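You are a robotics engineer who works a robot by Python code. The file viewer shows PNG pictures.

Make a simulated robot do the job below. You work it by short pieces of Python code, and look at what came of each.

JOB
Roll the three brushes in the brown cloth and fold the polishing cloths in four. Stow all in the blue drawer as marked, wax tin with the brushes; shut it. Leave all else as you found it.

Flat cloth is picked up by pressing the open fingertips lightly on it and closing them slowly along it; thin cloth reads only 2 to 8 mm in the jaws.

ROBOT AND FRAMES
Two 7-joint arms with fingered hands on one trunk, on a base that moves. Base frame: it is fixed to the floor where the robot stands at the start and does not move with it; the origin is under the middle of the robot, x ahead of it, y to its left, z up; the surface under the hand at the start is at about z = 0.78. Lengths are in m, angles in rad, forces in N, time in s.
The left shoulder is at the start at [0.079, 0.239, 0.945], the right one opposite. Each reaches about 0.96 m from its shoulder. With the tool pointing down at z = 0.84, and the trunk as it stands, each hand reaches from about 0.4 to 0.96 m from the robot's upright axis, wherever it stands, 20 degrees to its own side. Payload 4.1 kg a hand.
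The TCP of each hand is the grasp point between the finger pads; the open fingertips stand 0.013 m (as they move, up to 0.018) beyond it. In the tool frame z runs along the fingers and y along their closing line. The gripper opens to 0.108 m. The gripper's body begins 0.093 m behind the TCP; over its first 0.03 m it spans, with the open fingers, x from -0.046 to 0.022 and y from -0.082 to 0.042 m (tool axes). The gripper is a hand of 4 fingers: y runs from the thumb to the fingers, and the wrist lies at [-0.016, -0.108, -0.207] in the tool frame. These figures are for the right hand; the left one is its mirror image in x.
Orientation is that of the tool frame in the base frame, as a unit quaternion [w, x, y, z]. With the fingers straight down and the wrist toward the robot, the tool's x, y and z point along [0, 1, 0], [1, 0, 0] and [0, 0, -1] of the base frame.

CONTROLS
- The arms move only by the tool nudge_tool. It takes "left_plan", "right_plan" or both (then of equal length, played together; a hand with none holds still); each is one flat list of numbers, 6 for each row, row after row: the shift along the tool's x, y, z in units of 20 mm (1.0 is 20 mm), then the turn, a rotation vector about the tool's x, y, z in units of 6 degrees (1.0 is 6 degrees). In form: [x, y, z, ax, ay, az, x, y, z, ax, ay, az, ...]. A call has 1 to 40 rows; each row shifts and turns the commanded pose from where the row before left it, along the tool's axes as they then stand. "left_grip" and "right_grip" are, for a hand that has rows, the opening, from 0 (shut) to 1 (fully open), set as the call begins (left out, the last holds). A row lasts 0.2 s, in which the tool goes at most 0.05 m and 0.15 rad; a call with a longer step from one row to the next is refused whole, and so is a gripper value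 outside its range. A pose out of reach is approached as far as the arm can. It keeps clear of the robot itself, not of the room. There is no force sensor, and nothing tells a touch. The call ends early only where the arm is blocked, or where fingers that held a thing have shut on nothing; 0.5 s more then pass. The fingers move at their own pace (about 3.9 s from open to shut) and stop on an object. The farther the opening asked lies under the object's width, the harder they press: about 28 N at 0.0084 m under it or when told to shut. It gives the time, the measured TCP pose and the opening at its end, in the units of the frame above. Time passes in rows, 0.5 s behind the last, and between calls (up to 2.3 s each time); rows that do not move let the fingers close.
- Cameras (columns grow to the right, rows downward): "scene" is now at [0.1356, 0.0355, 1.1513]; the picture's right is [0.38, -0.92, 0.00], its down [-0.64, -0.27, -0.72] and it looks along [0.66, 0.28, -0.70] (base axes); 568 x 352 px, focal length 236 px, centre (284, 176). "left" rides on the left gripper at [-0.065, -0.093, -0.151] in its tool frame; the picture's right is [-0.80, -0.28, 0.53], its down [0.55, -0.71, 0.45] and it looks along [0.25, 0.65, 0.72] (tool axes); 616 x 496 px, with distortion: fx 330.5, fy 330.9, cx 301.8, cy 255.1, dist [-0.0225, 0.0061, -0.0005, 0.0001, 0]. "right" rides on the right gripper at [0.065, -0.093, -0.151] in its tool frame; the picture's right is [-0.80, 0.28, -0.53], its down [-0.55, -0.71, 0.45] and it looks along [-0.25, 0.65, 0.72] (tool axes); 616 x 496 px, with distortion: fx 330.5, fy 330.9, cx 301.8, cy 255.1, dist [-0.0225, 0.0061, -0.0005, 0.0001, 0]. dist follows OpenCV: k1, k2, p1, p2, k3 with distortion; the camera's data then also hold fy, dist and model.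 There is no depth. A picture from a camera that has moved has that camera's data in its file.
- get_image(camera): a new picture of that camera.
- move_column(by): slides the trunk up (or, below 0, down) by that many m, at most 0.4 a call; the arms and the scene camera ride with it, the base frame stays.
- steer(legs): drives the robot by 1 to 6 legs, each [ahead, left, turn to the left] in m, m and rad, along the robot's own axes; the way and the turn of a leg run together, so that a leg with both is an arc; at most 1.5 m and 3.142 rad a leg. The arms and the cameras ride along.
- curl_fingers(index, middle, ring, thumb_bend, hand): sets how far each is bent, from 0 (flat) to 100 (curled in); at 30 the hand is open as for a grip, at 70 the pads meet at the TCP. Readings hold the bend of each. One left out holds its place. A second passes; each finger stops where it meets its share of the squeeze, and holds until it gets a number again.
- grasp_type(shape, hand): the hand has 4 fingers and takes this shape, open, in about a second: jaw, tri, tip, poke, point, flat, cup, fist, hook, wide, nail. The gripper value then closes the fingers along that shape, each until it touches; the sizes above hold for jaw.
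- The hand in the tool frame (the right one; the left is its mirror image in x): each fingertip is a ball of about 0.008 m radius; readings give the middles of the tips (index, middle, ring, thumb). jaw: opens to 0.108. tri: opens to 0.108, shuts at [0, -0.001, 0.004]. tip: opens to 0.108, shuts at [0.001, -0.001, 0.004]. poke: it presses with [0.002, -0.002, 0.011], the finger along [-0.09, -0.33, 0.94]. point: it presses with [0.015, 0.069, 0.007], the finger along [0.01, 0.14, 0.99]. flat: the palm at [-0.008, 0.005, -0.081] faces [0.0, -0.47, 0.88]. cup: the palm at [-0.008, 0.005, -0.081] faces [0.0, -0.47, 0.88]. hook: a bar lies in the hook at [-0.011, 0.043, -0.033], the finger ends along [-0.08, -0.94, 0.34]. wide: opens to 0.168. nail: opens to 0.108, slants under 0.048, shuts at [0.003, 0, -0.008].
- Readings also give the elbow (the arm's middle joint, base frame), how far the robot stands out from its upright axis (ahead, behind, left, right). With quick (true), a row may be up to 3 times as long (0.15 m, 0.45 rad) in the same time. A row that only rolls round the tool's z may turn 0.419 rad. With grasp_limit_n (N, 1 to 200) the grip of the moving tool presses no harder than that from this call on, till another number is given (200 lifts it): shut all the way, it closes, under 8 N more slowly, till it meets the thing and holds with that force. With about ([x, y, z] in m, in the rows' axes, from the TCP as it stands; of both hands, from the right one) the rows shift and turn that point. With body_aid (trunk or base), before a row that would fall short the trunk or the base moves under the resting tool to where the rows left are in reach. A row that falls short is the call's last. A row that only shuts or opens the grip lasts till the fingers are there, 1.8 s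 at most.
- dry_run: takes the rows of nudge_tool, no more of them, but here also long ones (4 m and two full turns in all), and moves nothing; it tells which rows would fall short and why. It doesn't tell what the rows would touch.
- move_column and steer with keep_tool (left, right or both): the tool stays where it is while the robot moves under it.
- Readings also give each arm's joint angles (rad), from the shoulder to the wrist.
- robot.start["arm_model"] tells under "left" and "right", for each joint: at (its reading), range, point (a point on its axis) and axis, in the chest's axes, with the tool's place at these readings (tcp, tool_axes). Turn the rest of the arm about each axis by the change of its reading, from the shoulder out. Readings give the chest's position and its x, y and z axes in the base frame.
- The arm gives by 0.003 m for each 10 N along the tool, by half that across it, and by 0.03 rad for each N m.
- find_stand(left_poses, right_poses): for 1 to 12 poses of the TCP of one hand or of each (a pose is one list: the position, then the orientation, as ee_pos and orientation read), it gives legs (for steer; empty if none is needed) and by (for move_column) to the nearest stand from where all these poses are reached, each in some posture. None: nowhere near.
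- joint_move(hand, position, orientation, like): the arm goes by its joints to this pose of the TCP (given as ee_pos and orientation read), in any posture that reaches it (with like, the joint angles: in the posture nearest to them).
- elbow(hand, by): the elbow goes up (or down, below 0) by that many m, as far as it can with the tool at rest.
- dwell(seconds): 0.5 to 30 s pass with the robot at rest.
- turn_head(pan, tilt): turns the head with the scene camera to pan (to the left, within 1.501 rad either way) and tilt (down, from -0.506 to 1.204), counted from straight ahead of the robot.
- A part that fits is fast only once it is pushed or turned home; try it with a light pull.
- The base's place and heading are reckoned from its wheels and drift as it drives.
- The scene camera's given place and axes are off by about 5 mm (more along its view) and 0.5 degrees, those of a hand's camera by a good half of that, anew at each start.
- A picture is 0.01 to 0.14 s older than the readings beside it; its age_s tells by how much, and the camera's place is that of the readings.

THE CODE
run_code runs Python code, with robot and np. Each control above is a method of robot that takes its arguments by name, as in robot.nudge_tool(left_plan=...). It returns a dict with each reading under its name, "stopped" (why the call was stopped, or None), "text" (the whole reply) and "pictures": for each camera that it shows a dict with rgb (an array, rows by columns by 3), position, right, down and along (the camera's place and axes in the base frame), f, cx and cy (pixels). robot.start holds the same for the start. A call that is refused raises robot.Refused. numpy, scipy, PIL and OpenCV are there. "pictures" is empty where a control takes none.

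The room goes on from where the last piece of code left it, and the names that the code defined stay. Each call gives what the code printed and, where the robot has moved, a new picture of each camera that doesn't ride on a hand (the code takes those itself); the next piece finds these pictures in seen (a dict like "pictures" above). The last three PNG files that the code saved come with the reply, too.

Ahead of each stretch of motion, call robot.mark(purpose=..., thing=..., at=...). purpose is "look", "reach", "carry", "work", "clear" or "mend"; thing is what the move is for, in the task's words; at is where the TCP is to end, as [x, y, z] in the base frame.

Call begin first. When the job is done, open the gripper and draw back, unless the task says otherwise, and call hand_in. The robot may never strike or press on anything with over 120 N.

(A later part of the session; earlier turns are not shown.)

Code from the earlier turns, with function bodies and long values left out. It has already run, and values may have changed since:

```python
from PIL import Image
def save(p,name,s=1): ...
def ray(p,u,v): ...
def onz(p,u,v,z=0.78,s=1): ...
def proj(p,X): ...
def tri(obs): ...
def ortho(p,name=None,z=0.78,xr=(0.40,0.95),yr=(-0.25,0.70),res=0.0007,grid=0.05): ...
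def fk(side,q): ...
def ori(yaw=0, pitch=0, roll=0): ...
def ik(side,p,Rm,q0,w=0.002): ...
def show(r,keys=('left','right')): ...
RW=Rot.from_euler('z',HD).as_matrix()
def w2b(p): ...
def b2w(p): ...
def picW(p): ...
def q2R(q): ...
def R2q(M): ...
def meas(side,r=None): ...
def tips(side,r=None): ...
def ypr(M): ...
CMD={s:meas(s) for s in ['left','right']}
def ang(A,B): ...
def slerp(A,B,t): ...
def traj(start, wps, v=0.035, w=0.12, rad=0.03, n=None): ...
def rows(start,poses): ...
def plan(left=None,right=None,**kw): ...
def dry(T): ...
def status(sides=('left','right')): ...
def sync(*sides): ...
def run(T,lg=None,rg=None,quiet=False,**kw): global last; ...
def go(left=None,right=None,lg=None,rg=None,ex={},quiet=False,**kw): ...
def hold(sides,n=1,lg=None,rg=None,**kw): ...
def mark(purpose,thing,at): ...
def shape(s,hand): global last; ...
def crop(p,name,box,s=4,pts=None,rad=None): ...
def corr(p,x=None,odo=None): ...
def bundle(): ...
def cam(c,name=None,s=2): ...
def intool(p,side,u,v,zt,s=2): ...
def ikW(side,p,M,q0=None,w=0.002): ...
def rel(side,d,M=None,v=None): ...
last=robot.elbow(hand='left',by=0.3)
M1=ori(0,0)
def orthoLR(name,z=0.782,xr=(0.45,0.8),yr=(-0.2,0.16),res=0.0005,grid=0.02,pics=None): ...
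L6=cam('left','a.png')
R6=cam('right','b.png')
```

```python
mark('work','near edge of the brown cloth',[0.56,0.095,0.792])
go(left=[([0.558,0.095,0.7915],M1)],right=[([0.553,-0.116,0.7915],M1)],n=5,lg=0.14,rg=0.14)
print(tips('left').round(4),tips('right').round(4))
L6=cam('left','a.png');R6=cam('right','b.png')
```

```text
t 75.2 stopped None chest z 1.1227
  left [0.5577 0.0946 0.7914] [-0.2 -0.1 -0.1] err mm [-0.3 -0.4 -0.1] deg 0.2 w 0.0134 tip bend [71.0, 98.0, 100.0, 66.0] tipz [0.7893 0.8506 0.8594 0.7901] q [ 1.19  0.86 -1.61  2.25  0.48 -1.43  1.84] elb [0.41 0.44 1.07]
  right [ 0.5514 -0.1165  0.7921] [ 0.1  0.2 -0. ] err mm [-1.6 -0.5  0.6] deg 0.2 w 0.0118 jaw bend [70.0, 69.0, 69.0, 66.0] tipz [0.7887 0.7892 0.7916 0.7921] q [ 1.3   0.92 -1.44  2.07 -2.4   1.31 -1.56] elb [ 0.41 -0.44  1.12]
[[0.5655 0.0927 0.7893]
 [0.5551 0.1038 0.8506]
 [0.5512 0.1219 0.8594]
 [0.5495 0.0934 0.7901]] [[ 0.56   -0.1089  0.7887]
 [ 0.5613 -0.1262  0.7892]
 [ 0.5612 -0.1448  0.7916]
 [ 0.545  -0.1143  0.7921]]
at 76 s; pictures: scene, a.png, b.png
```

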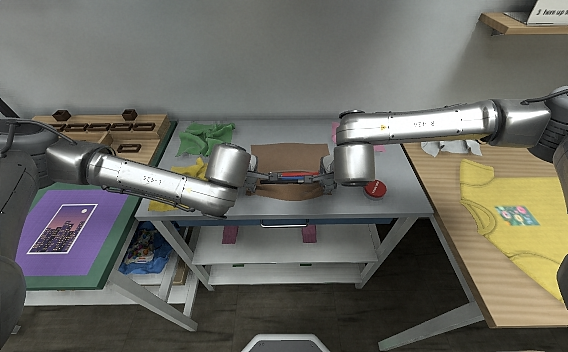

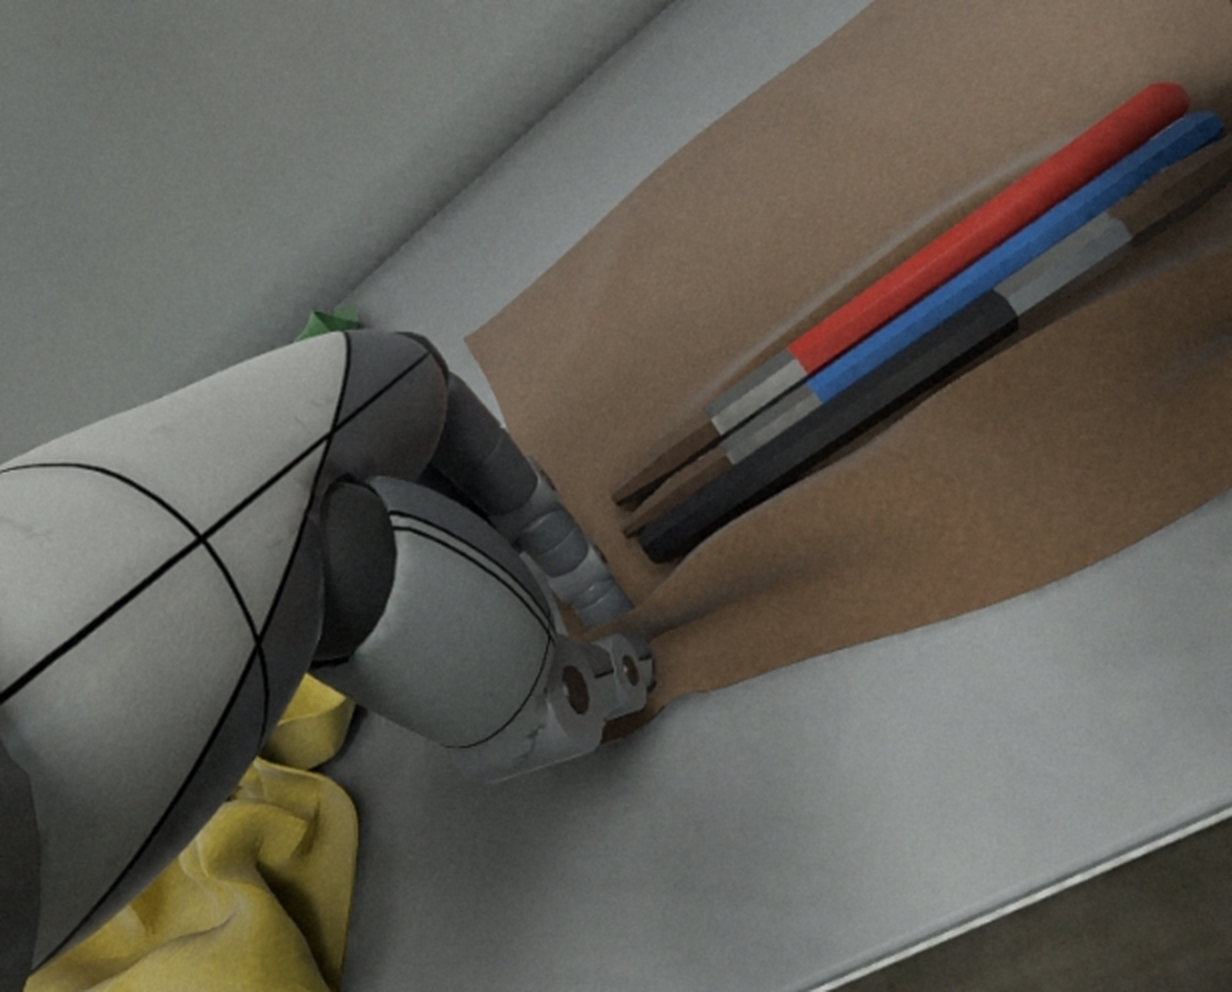

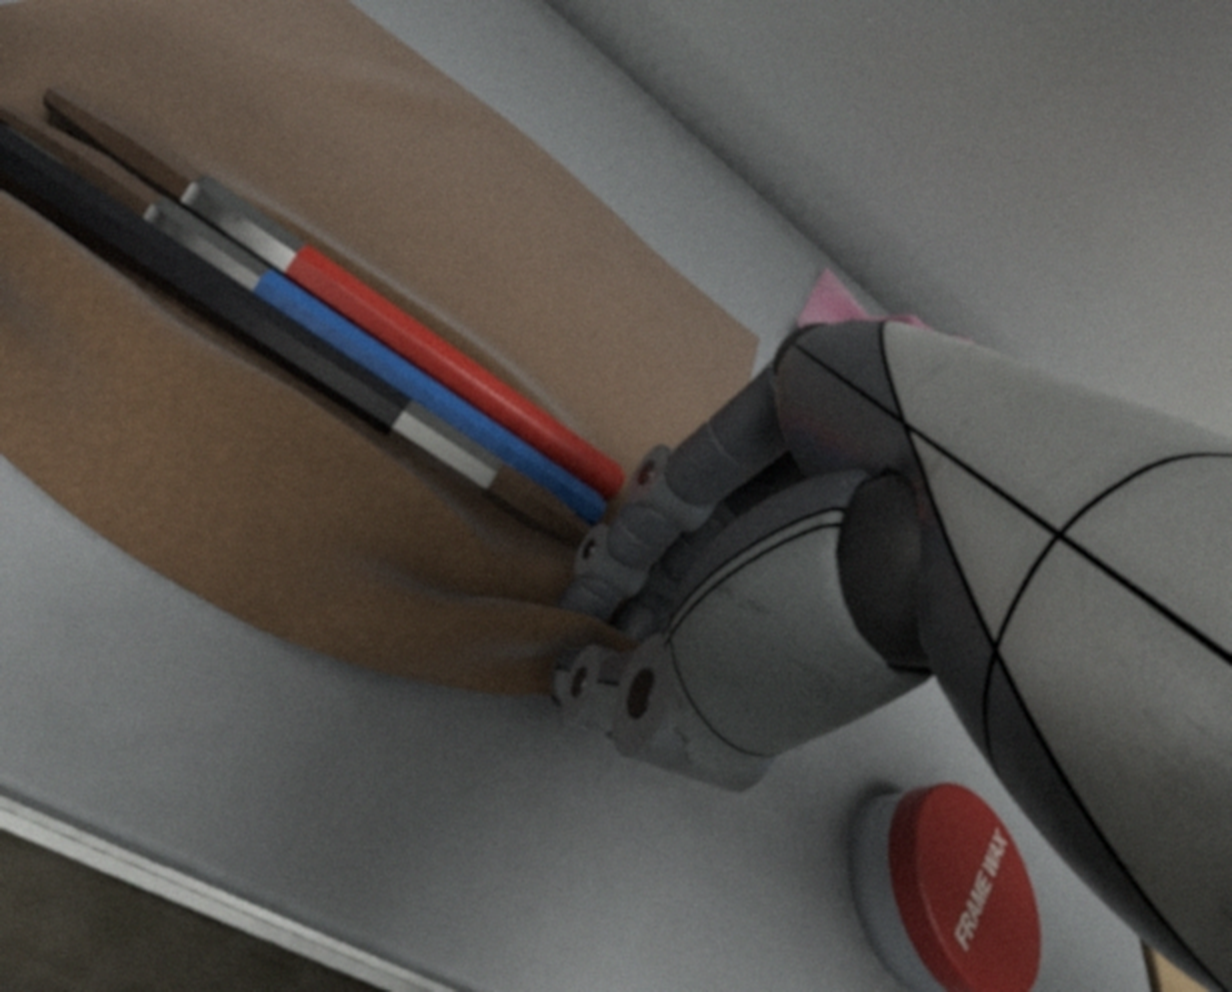

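```python
hold(['left','right'],3,lg=0,rg=0)
print(last['left_fingertips'],last['right_fingertips'])
go(left=[([0.562,0.095,0.805],M1,0.006),([0.572,0.095,0.822],M1,0.008)],right=[([0.557,-0.116,0.805],M1,0.006),([0.570,-0.116,0.822],M1,0.008)])
print(last['left_fingertips'],last['right_fingertips'])
L6=cam('left','a.png');R6=cam('right','b.png')
```

```text
t 77.0 stopped None chest z 1.1228
  left [0.5576 0.0946 0.7922] [-0.2 -0.  -0.2] err mm [-0.4 -0.4  0.7] deg 0.3 w 0.0061 tip bend [70.0, 100.0, 100.0, 69.0] tipz [0.7892 0.855  0.8628 0.7902] q [ 1.19  0.86 -1.61  2.25  0.48 -1.43  1.84] elb [0.41 0.44 1.07]
  right [ 0.5524 -0.1167  0.793 ] [ 0.1  0.2 -0. ] err mm [-0.6 -0.7  1.5] deg 0.2 w 0.0026 jaw bend [70.0, 70.0, 71.0, 69.0] tipz [0.7892 0.7892 0.7916 0.7916] q [ 1.3   0.92 -1.44  2.06 -2.4   1.3  -1.56] elb [ 0.41 -0.45  1.12]
[[-0.0012, 0.0074, 0.003], [0.0086, -0.0018, -0.0628], [0.0269, -0.0037, -0.0707], [-0.0009, -0.0077, 0.002]] [[0.01, 0.0071, 0.0038], [-0.0103, 0.0069, 0.0038], [-0.0276, 0.0036, 0.0014], [0.0025, -0.0053, 0.0014]]
t 78.8 stopped None chest z 1.1221
  left [0.5723 0.0941 0.8221] [-0.2 -0.1 -0.1] err mm [ 0.3 -0.9  0.1] deg 0.2 w 0.0058 tip bend [70.0, 100.0, 100.0, 69.0] tipz [0.8191 0.8849 0.8928 0.8201] q [ 1.26  0.88 -1.58  2.26  0.57 -1.42  1.82] elb [0.41 0.44 1.09]
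  right [ 0.5695 -0.1165  0.8219] [ 0.1  0.2 -0. ] err mm [-0.5 -0.5 -0.1] deg 0.2 w 0.0 jaw bend [68.0, 70.0, 71.0, 70.0] tipz [0.8173 0.8177 0.8212 0.8204] q [ 1.35  0.94 -1.41  2.03 -2.32  1.29 -1.62] elb [ 0.41 -0.45  1.14]
[[-0.0012, 0.0074, 0.003], [0.0086, -0.0018, -0.0628], [0.0269, -0.0037, -0.0707], [-0.0009, -0.0077, 0.002]] [[0.0085, 0.0088, 0.0046], [-0.0094, 0.0058, 0.0042], [-0.0275, 0.0014, 0.0007], [0.0012, -0.0044, 0.0015]]
at 79 s; pictures: scene, a.png, b.png
```

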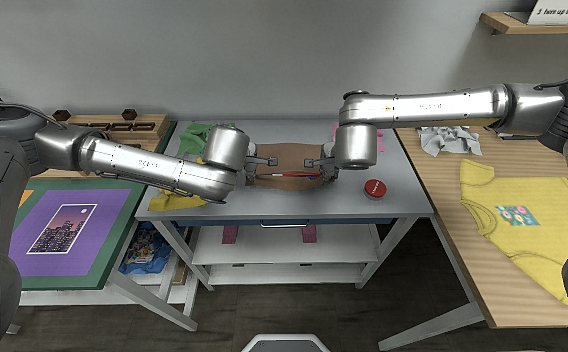

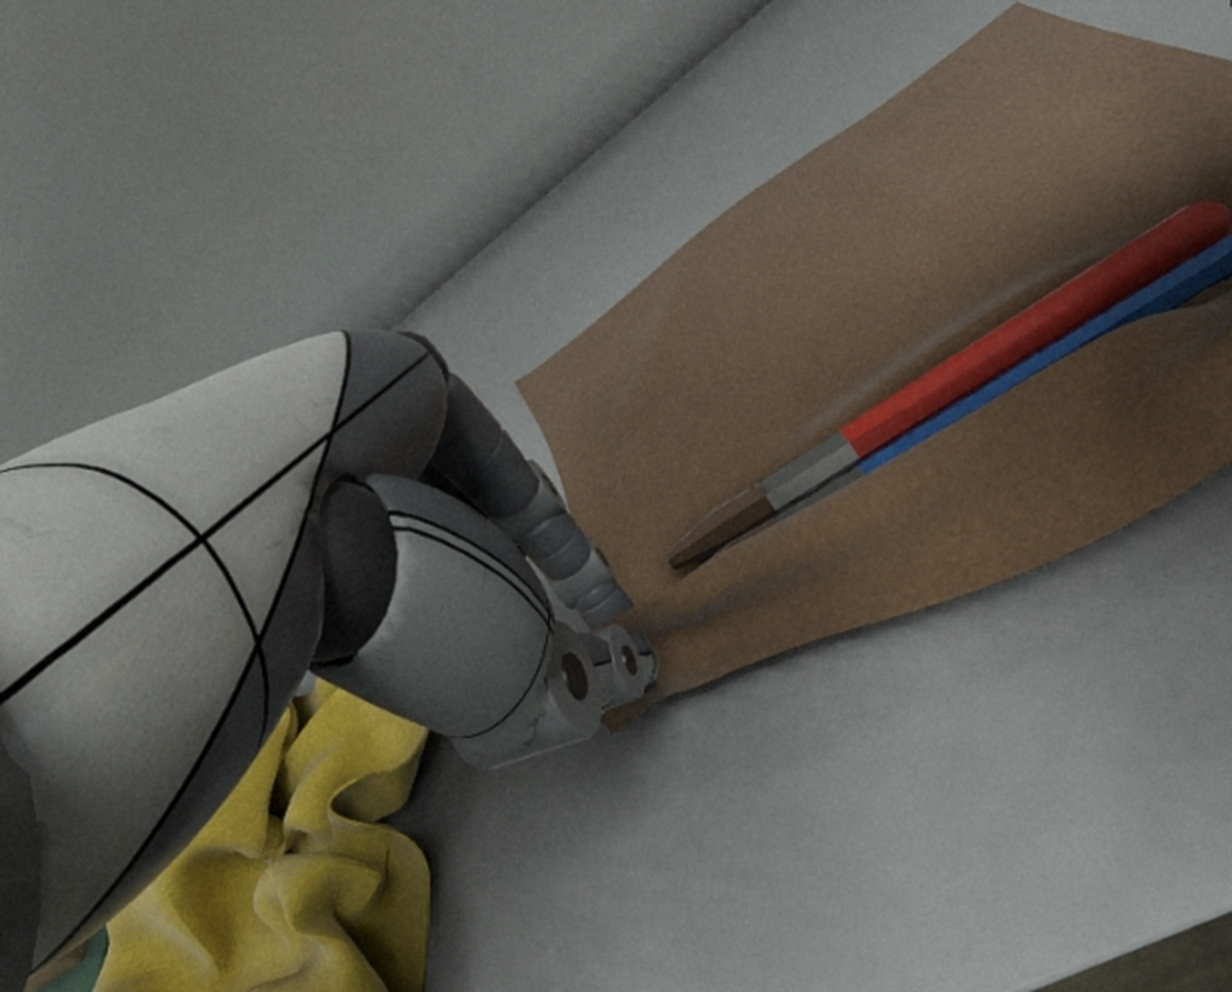

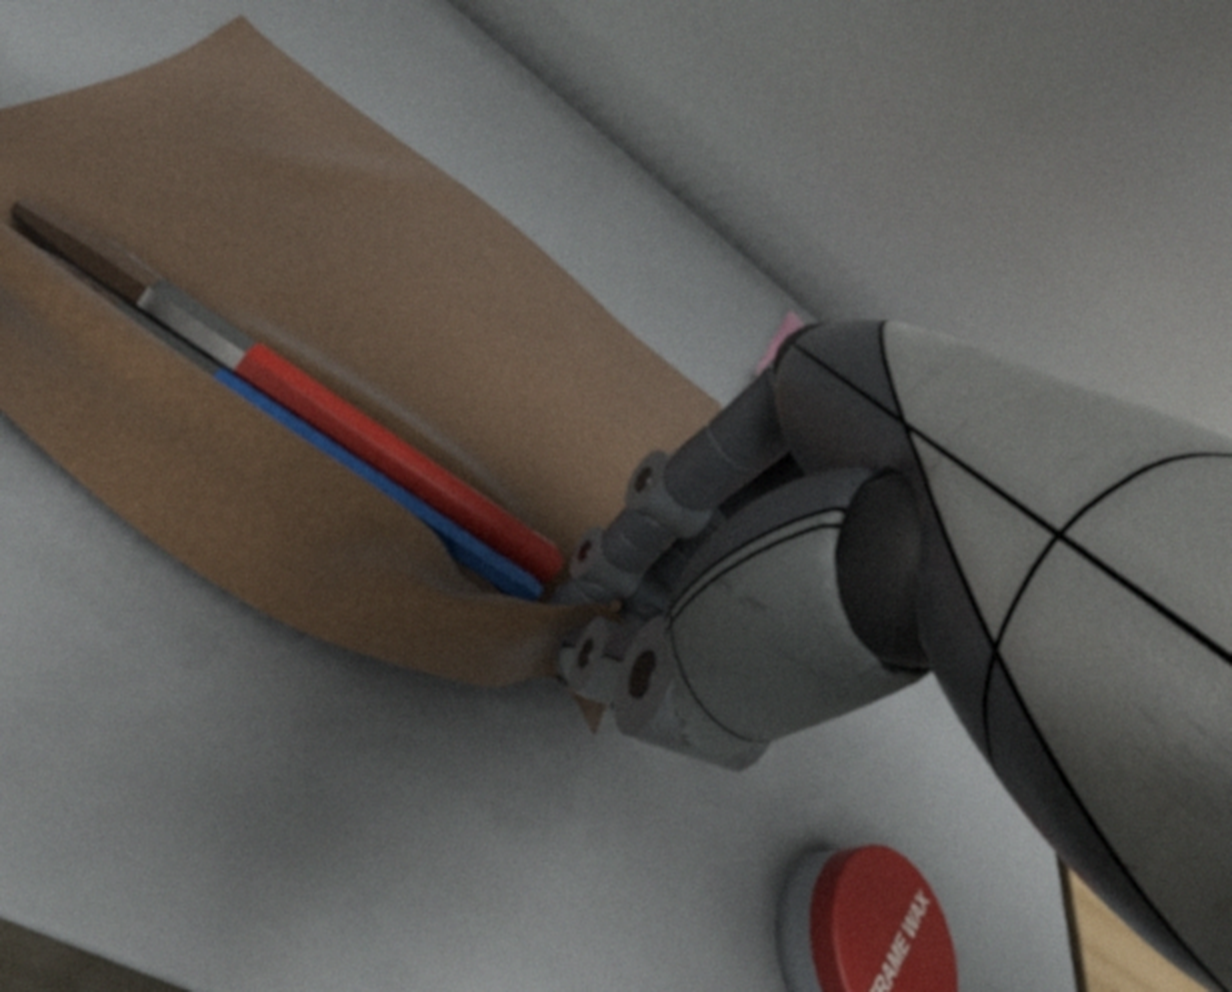

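```python
mark('mend','near edge of the brown cloth',[0.535,0.095,0.792])
go(left=[([0.56,0.095,0.805],M1,0.01),([0.553,0.095,0.792],M1,0.006)],right=[([0.555,-0.116,0.805],M1,0.01),([0.548,-0.116,0.792],M1,0.006)],quiet=True)
go(left=[([0.535,0.095,0.792],M1)],right=[([0.530,-0.116,0.792],M1)],n=7,lg=0.39,rg=0.39)
T=plan(left=[([0.535,0.095,0.815],M1,0.01),([0.53,0.11,0.86],ori(-40),0.03)],right=[([0.530,-0.116,0.815],M1,0.01),([0.53,-0.15,0.90],ori(20),0.03)])
run(T)
L6=cam('left','a.png');R6=cam('right','b.png');S6=cam('scene')
orthoLR('o1.png',xr=(0.44,0.8),res=0.0005)
```

```text
t 82.6 stopped None chest z 1.1222
  left [0.5345 0.0941 0.7919] [-0.2 -0.1 -0.1] err mm [-0.5 -0.9 -0.1] deg 0.2 w 0.0288 tip bend [71.0, 96.0, 98.0, 83.0] tipz [0.7915 0.8485 0.8575 0.7942] q [ 1.19  0.86 -1.64  2.32  0.46 -1.47  1.89] elb [0.41 0.45 1.06]
  right [ 0.5291 -0.1168  0.7928] [ 0.1  0.3 -0. ] err mm [-0.9 -0.8  0.8] deg 0.3 w 0.032 jaw bend [57.0, 59.0, 60.0, 61.0] tipz [0.7887 0.7888 0.7925 0.7901] q [ 1.29  0.93 -1.44  2.14 -2.42  1.35 -1.52] elb [ 0.41 -0.45  1.11]
t 85.0 stopped None chest z 1.1216
  left [0.53   0.1094 0.8602] [-40.1   0.2  -0.1] err mm [ 0.  -0.6  0.2] deg 0.3 w 0.041 tip bend [53.0, 93.0, 95.0, 55.0] tipz [0.8552 0.9116 0.9203 0.8571] q [ 1.35  1.15 -1.65  2.38  0.65 -0.86  1.19] elb [0.36 0.51 1.16]
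  right [ 0.5289 -0.1506  0.9004] [20.3  0.2 -0.5] err mm [-1.1 -0.6  0.4] deg 0.6 w 0.041 jaw bend [55.0, 55.0, 54.0, 55.0] tipz [0.8964 0.8957 0.9008 0.8971] q [ 1.44  1.22 -1.39  2.18 -2.08  1.04 -2.04] elb [ 0.35 -0.51  1.2 ]
at 85 s; pictures: scene, a.png, b.png, o1.png
```

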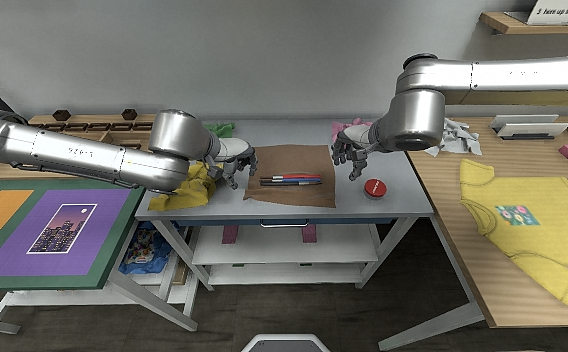

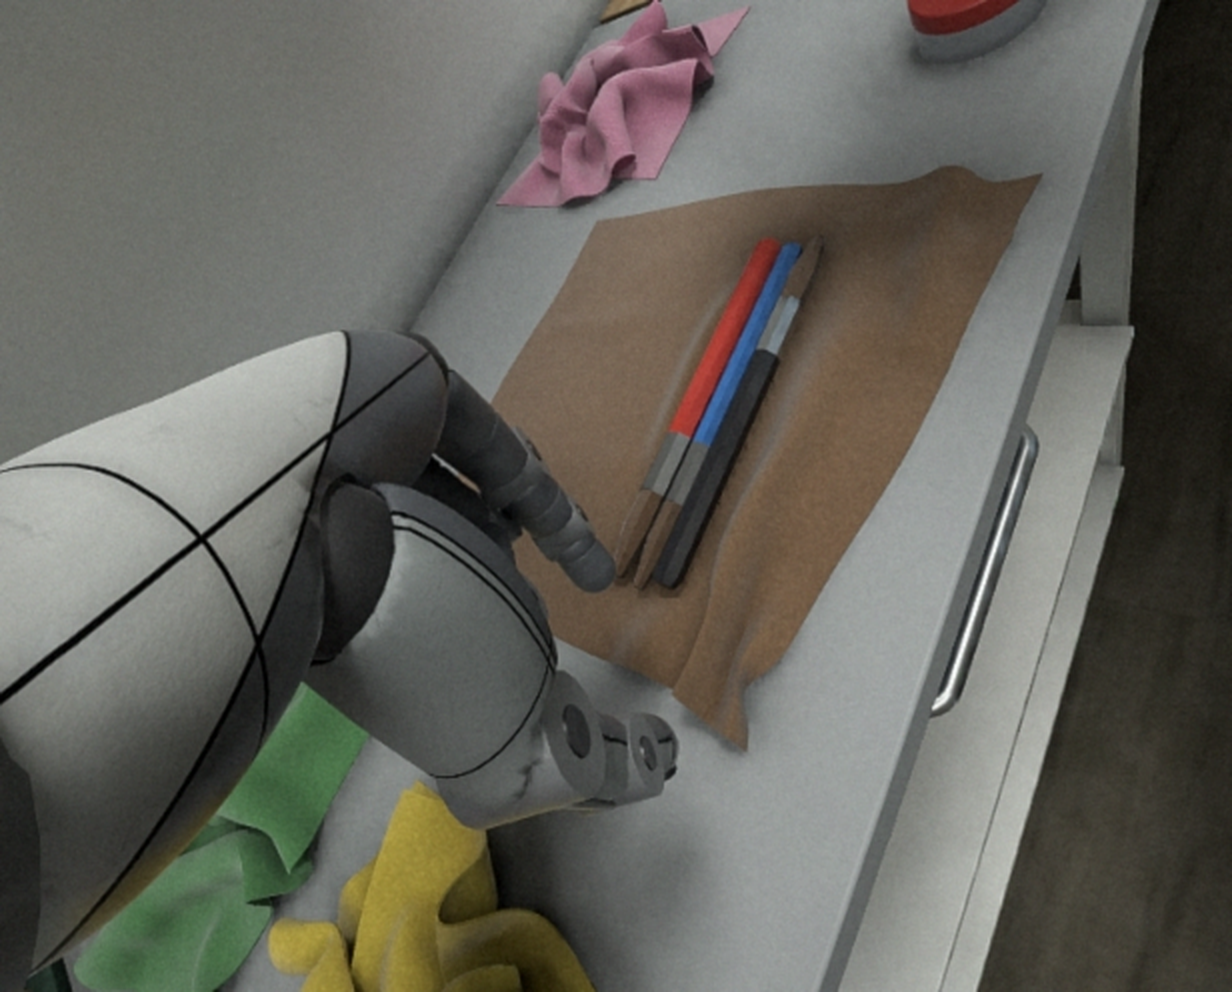

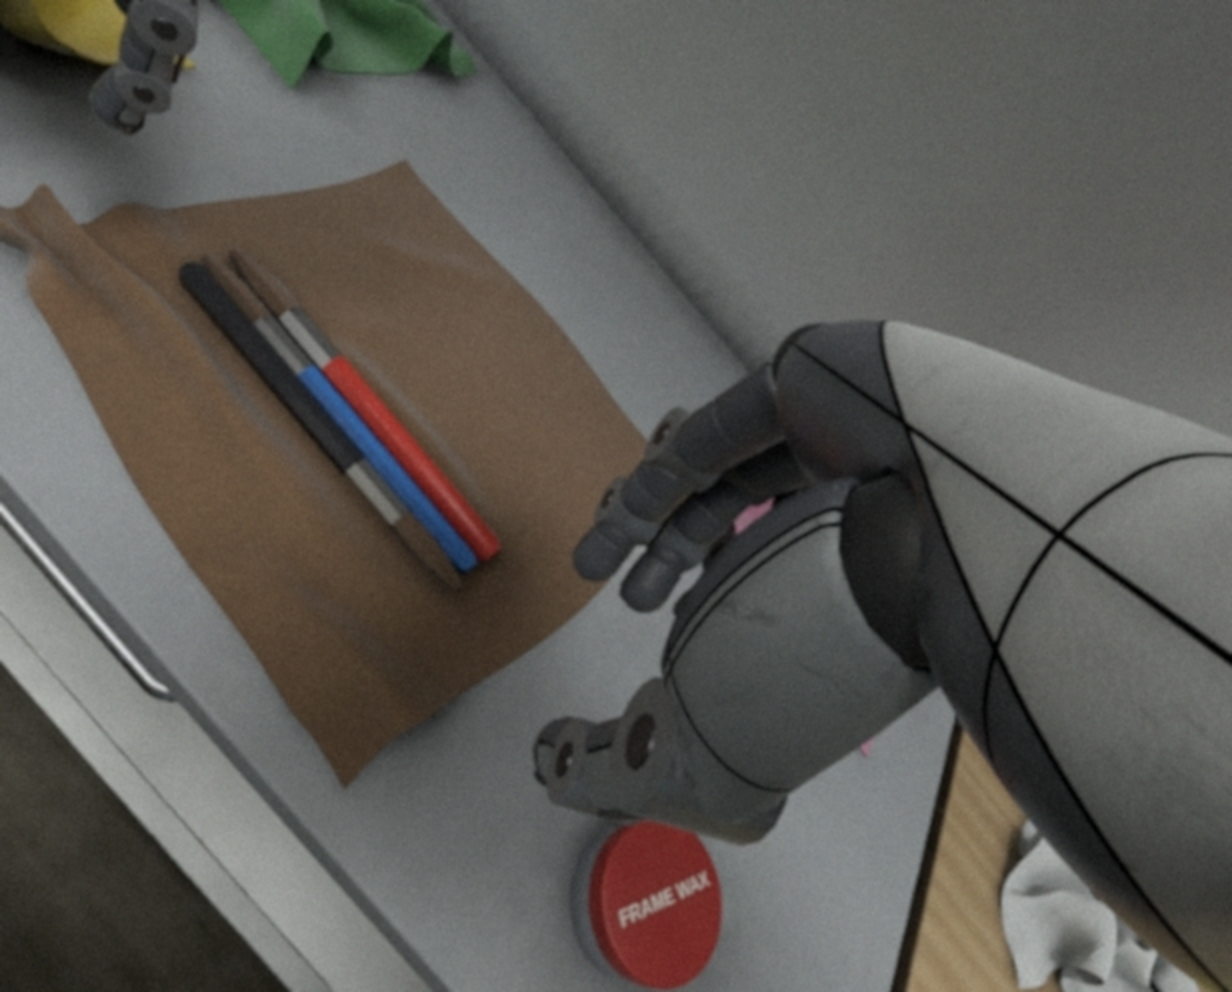

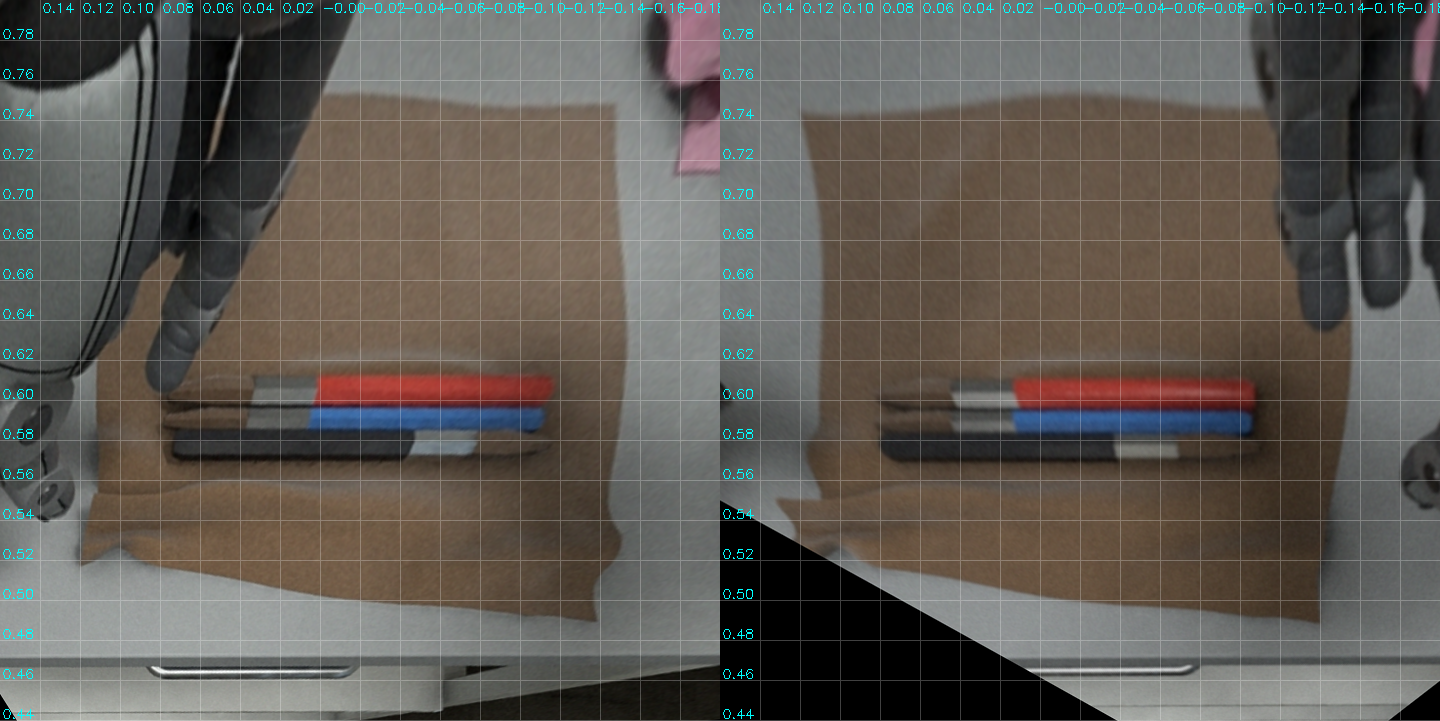

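```python
qL=np.array(last['left_joint angles']);qR=np.array(last['right_joint angles'])
for p,y in [([0.505,-0.10,0.87],84),([0.505,-0.09,0.792],84),([0.64,-0.09,0.80],90),([0.75,-0.09,0.80],90)]:
    for nm,q0 in [('mirror',qL),('now',qR)]:
        q,e,m=ikW('right',p,ori(y),q0);print(p,y,nm,q.round(2),'err %.1f m %.2f'%(e*1000,m))
T=plan(right=[([0.505,-0.10,0.87],ori(84)),([0.505,-0.10,0.792],ori(84)),([0.64,-0.09,0.80],ori(90,0,20))]);d=dry(T)
```

```text
[0.505, -0.1, 0.87] 84 mirror [ 0.99  1.06 -1.    2.27  1.48 -1.01 -0.13] err 0.0 m 0.24
[0.505, -0.1, 0.87] 84 now [ 2.2   0.71 -2.51  1.94 -2.52 -0.34 -1.98] err 0.0 m 0.06
[0.505, -0.09, 0.792] 84 mirror [ 0.96  1.01 -1.18  2.2   1.32 -0.87 -0.14] err 0.0 m 0.31
[0.505, -0.09, 0.792] 84 now [ 1.99  0.67 -2.43  1.86 -2.46 -0.25 -2.14] err 0.0 m 0.13
[0.64, -0.09, 0.8] 90 mirror [ 1.21  0.85 -1.26  1.66  1.81 -0.91 -0.68] err 0.1 m 0.85
[0.64, -0.09, 0.8] 90 now [ 1.93  0.49 -2.51  1.34 -2.67 -0.67 -1.89] err 0.0 m 0.06
[0.75, -0.09, 0.8] 90 mirror [ 1.23  0.56 -1.04  1.04  1.83 -1.19 -1.01] err 0.0 m 0.82
[0.75, -0.09, 0.8] 90 now [ 1.72  0.33 -2.49  0.69 -2.8  -1.03 -1.69] err 0.0 m 0.07
DRY 16 rows: every row is in reach
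right fingertips at the last pose, as now bent (base frame): [[0.72, 0.192, 0.8], [0.738, 0.194, 0.793], [0.756, 0.196, 0.791], [0.735, 0.137, 0.797]]
at 85 s; pictures: scene
```

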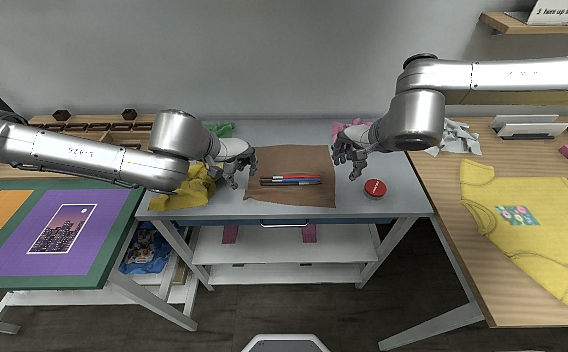

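```python
def jmove(side,p,M,like=None):
    global last
    kw={} if like is None else dict(like=[float(x) for x in like])
    last=robot.joint_move(hand=side,position=[float(x) for x in w2b(p)],orientation=[float(x) for x in R2q(RW@M)],**kw)
    CMD[side]=(np.array(p,float),M);status([side])
mark('reach','near edge of the brown cloth',[0.505,-0.11,0.89])
q,e,m=ikW('right',[0.505,-0.11,0.89],ori(84),np.array([1.2,1.1,-1.3,2.27,1.3,-0.8,0.0]));print(q.round(2))
jmove('right',[0.505,-0.11,0.89],ori(84),q)
shape('tip','right')
```

```text
[ 1.01  1.09 -0.96  2.28  1.54 -1.02 -0.14]
t 89.4 stopped None chest z 1.1217
  right [ 0.5042 -0.1103  0.8893] [83.9  0.2  0.2] err mm [-0.8 -0.3 -0.7] deg 0.3 w 0.041 jaw bend [55.0, 55.0, 54.0, 55.0] tipz [0.8854 0.8845 0.8893 0.886 ] q [ 1.01  1.11 -0.96  2.29  1.54 -1.01 -0.14] elb [ 0.34 -0.52  1.08]
right tip 0.1056 [30.0, 91.0, 92.0, 31.0] [[-0.0006, 0.0606, 0.0031], [-0.0093, -0.0043, -0.0465], [-0.0272, -0.0085, -0.0539], [-0.0073, -0.0597, 0.002]]
at 90 s; pictures: scene
```

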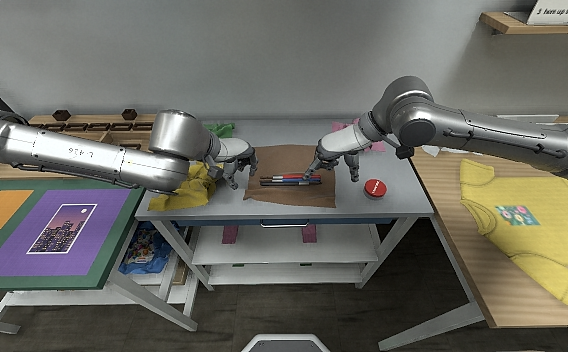

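```python
ML,MR=ori(-97),ori(84)
pl,pr=np.array([0.527,0.083,0.791]),np.array([0.505,-0.100,0.791])
mark('reach','near edge of the brown cloth',pr)
T=plan(left=[(pl+[0,0,0.035],ML,0.01),(pl,ML,0.007)],right=[(pr+[0,0,0.035],MR,0.007),(pr,MR,0.007)],rad=0.01)
dry(T);run(T,lg=0.385,rg=0.385)
print(tips('left')[[0,3]].round(4),tips('right')[[0,3]].round(4))
def pinch(sides,shift,n=8,dz=-0.0005):
    # close while the hand moves along tool y by shift (+: index stays, -: thumb stays)
    kw={s:[(CMD[s][0]+CMD[s][1][:,1]*np.array([1,1,0])*(shift[s] if isinstance(shift,dict) else shift)+[0,0,dz],None)] for s in sides}
    T=plan(n=max(n-2,1),**kw)
    for s in sides: T[s]=T[s]+[T[s][-1]]*3
    run(T,lg=0 if 'left' in sides else None,rg=0 if 'right' in sides else None)
L6=cam('left','a.png');R6=cam('right','b.png')
```

```text
DRY 15 rows: every row is in reach
left fingertips at the last pose, as now bent (base frame): [[0.604, 0.299, 0.786], [0.615, 0.332, 0.842], [0.633, 0.335, 0.851], [0.609, 0.357, 0.788]]
right fingertips at the last pose, as now bent (base frame): [[0.6, 0.205, 0.788], [0.609, 0.14, 0.838], [0.626, 0.136, 0.845], [0.605, 0.084, 0.789]]
t 93.8 stopped None chest z 1.1222
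  left [0.5274 0.0819 0.7931] [-97.1   0.1   0.3] err mm [ 0.4 -1.1  2.1] deg 0.4 w 0.0403 tip bend [55.0, 93.0, 95.0, 55.0] tipz [0.7894 0.8445 0.8534 0.7901] q [ 1.58  0.95 -1.86  2.05  1.92 -0.42 -0.63] elb [0.42 0.43 1.2 ]
  right [ 0.505  -0.1002  0.7934] [83.9  0.2 -0.1] err mm [-0.  -0.2  2.4] deg 0.3 w 0.0422 tip bend [54.0, 93.0, 95.0, 55.0] tipz [0.789  0.844  0.8532 0.7903] q [ 0.87  1.01 -1.07  2.22  1.32 -0.93 -0.18] elb [ 0.33 -0.51  1.02]
[[0.5235 0.0544 0.7894]
 [0.5323 0.1101 0.7901]] [[ 0.5084 -0.071   0.789 ]
 [ 0.5042 -0.1296  0.7903]]
at 94 s; pictures: scene, a.png, b.png
```

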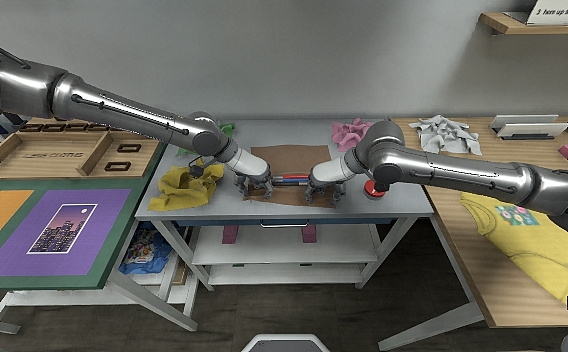

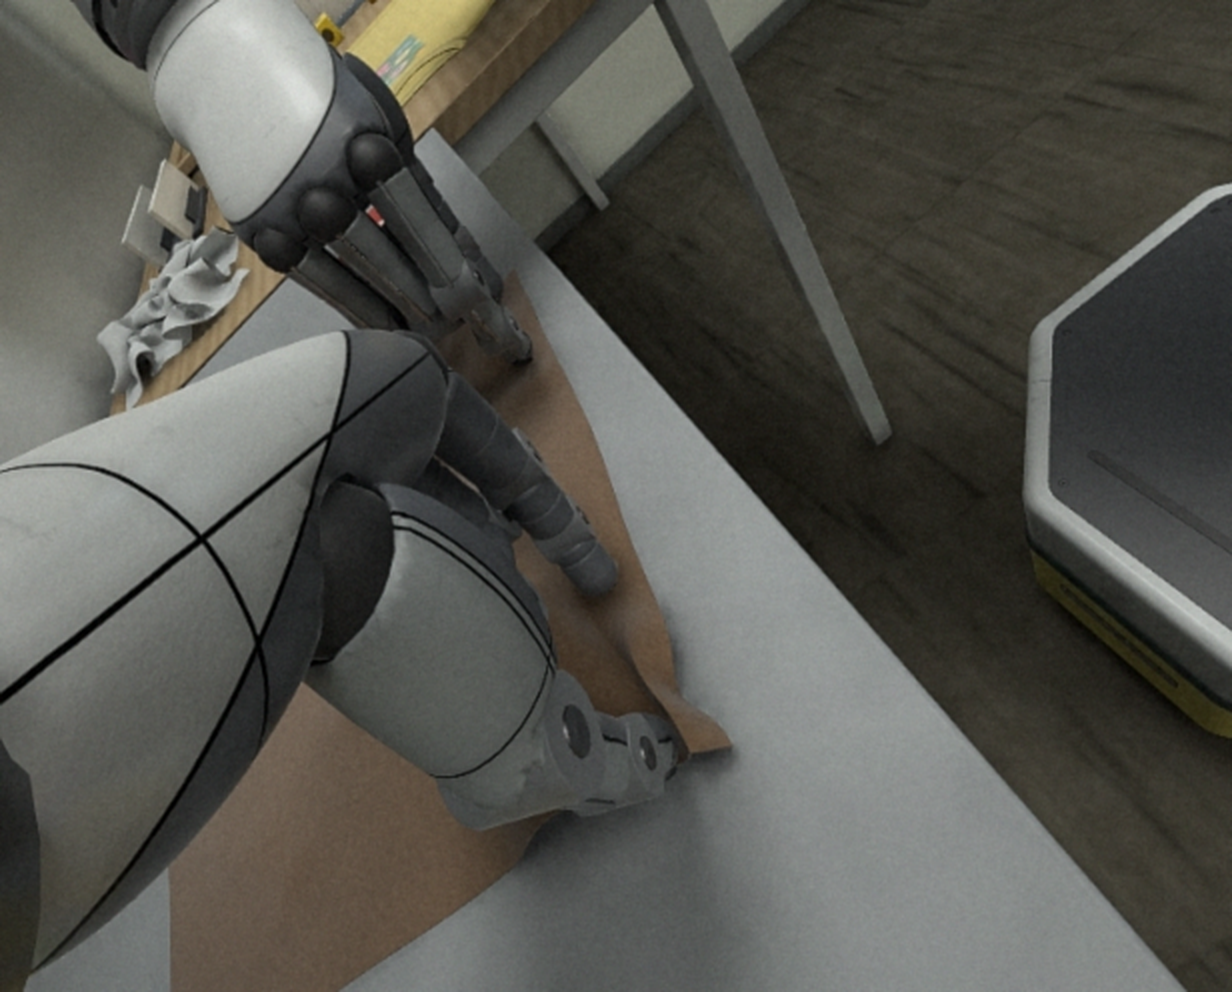

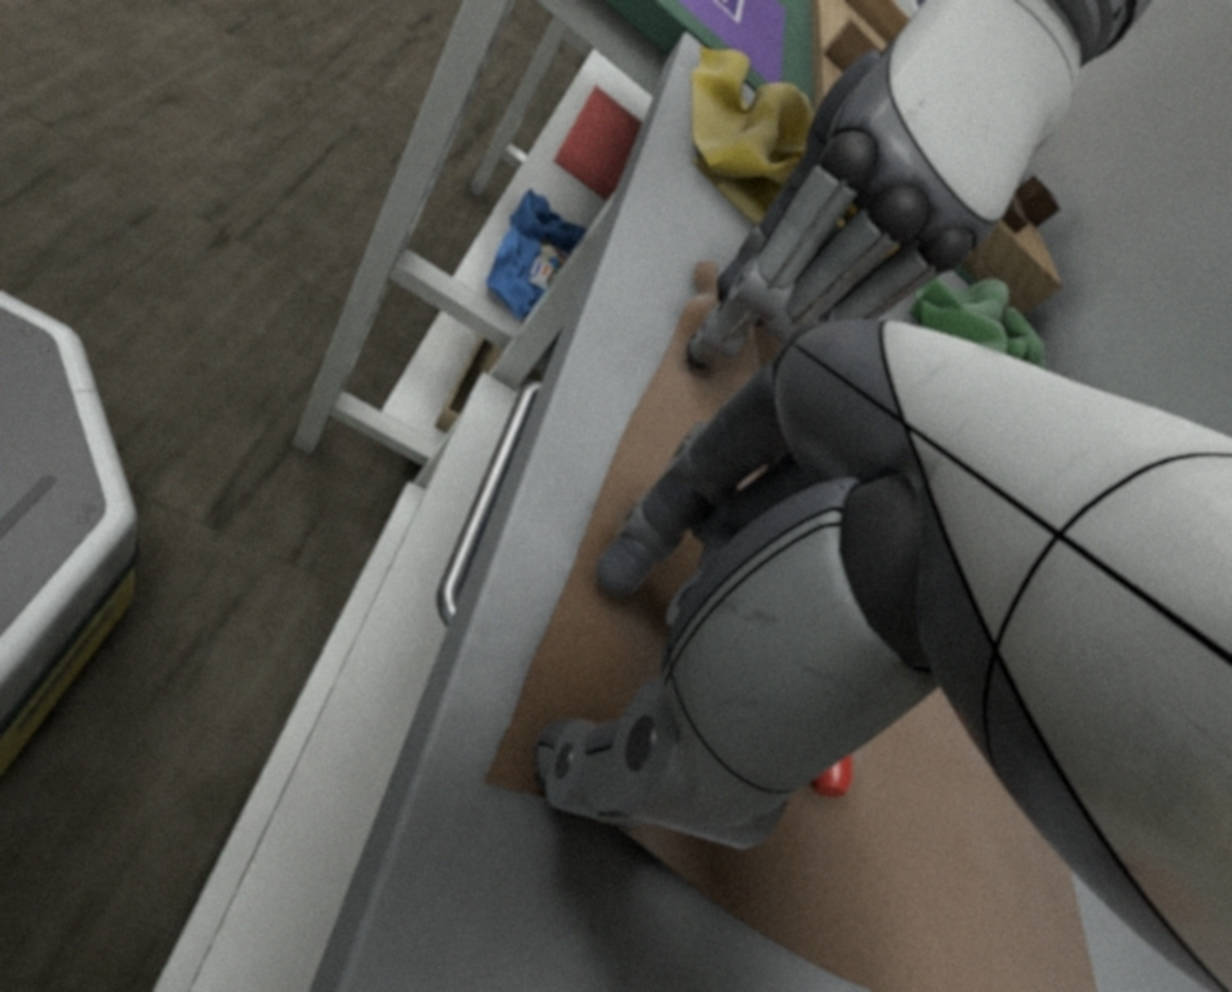

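```python
mark('work','near edge of the brown cloth',[0.515,-0.086,0.835])
pinch(['left','right'],0.014)
a,b=CMD['left'][0].copy(),CMD['right'][0].copy()
go(left=[(a+[-0.005,0,0.012],None,0.006),([0.52,a[1],0.83],ori(-92),0.008)],right=[(b+[0,0,0.012],None,0.006),([0.517,b[1],0.83],ori(88),0.008)])
print(last['left_fingertips'],last['right_fingertips'])
L6=cam('left','a.png');R6=cam('right','b.png');S6=cam('scene');crop(S6,'c.png',(200,120,380,230),7);
```

```text
t 96.1 stopped None chest z 1.122
  left [0.5258 0.0682 0.7937] [-97.1  -0.2   0.3] err mm [ 0.5 -0.9  3.2] deg 0.4 w 0.0 tip bend [65.0, 94.0, 96.0, 70.0] tipz [0.7883 0.8461 0.855  0.79  ] q [ 1.6   0.92 -1.88  2.05  1.88 -0.4  -0.57] elb [0.42 0.42 1.2 ]
  right [ 0.5066 -0.0865  0.7935] [83.9  0.3 -0.1] err mm [ 0.2 -0.4  3. ] deg 0.4 w 0.0067 tip bend [66.0, 93.0, 95.0, 71.0] tipz [0.79   0.8441 0.8533 0.7908] q [ 0.88  0.97 -1.08  2.21  1.3  -0.94 -0.15] elb [ 0.34 -0.5   1.01]
t 97.9 stopped None chest z 1.1221
  left [0.5202 0.0684 0.8299] [-92.3  -0.    0. ] err mm [ 0.2 -0.7 -0.1] deg 0.3 w 0.0 tip bend [65.0, 100.0, 100.0, 70.0] tipz [0.825  0.8937 0.9008 0.8262] q [ 1.72  0.95 -1.96  2.14  1.83 -0.33 -0.39] elb [0.41 0.42 1.24]
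  right [ 0.5164 -0.0869  0.8298] [88.1  0.   0.2] err mm [-0.6 -0.9 -0.2] deg 0.2 w 0.0026 tip bend [66.0, 99.0, 100.0, 70.0] tipz [0.8262 0.8901 0.8988 0.8258] q [ 0.96  0.99 -1.04  2.19  1.46 -0.99 -0.24] elb [ 0.36 -0.49  1.04]
[[-0.0008, 0.008, 0.0049], [0.0088, -0.0026, -0.0638], [0.0265, -0.0034, -0.0709], [-0.0007, -0.0066, 0.0037]] [[0.0009, 0.0131, 0.0036], [-0.009, -0.0033, -0.0603], [-0.0267, -0.006, -0.0691], [0.0027, -0.0018, 0.004]]
at 98 s; pictures: scene, a.png, b.png, c.png
```

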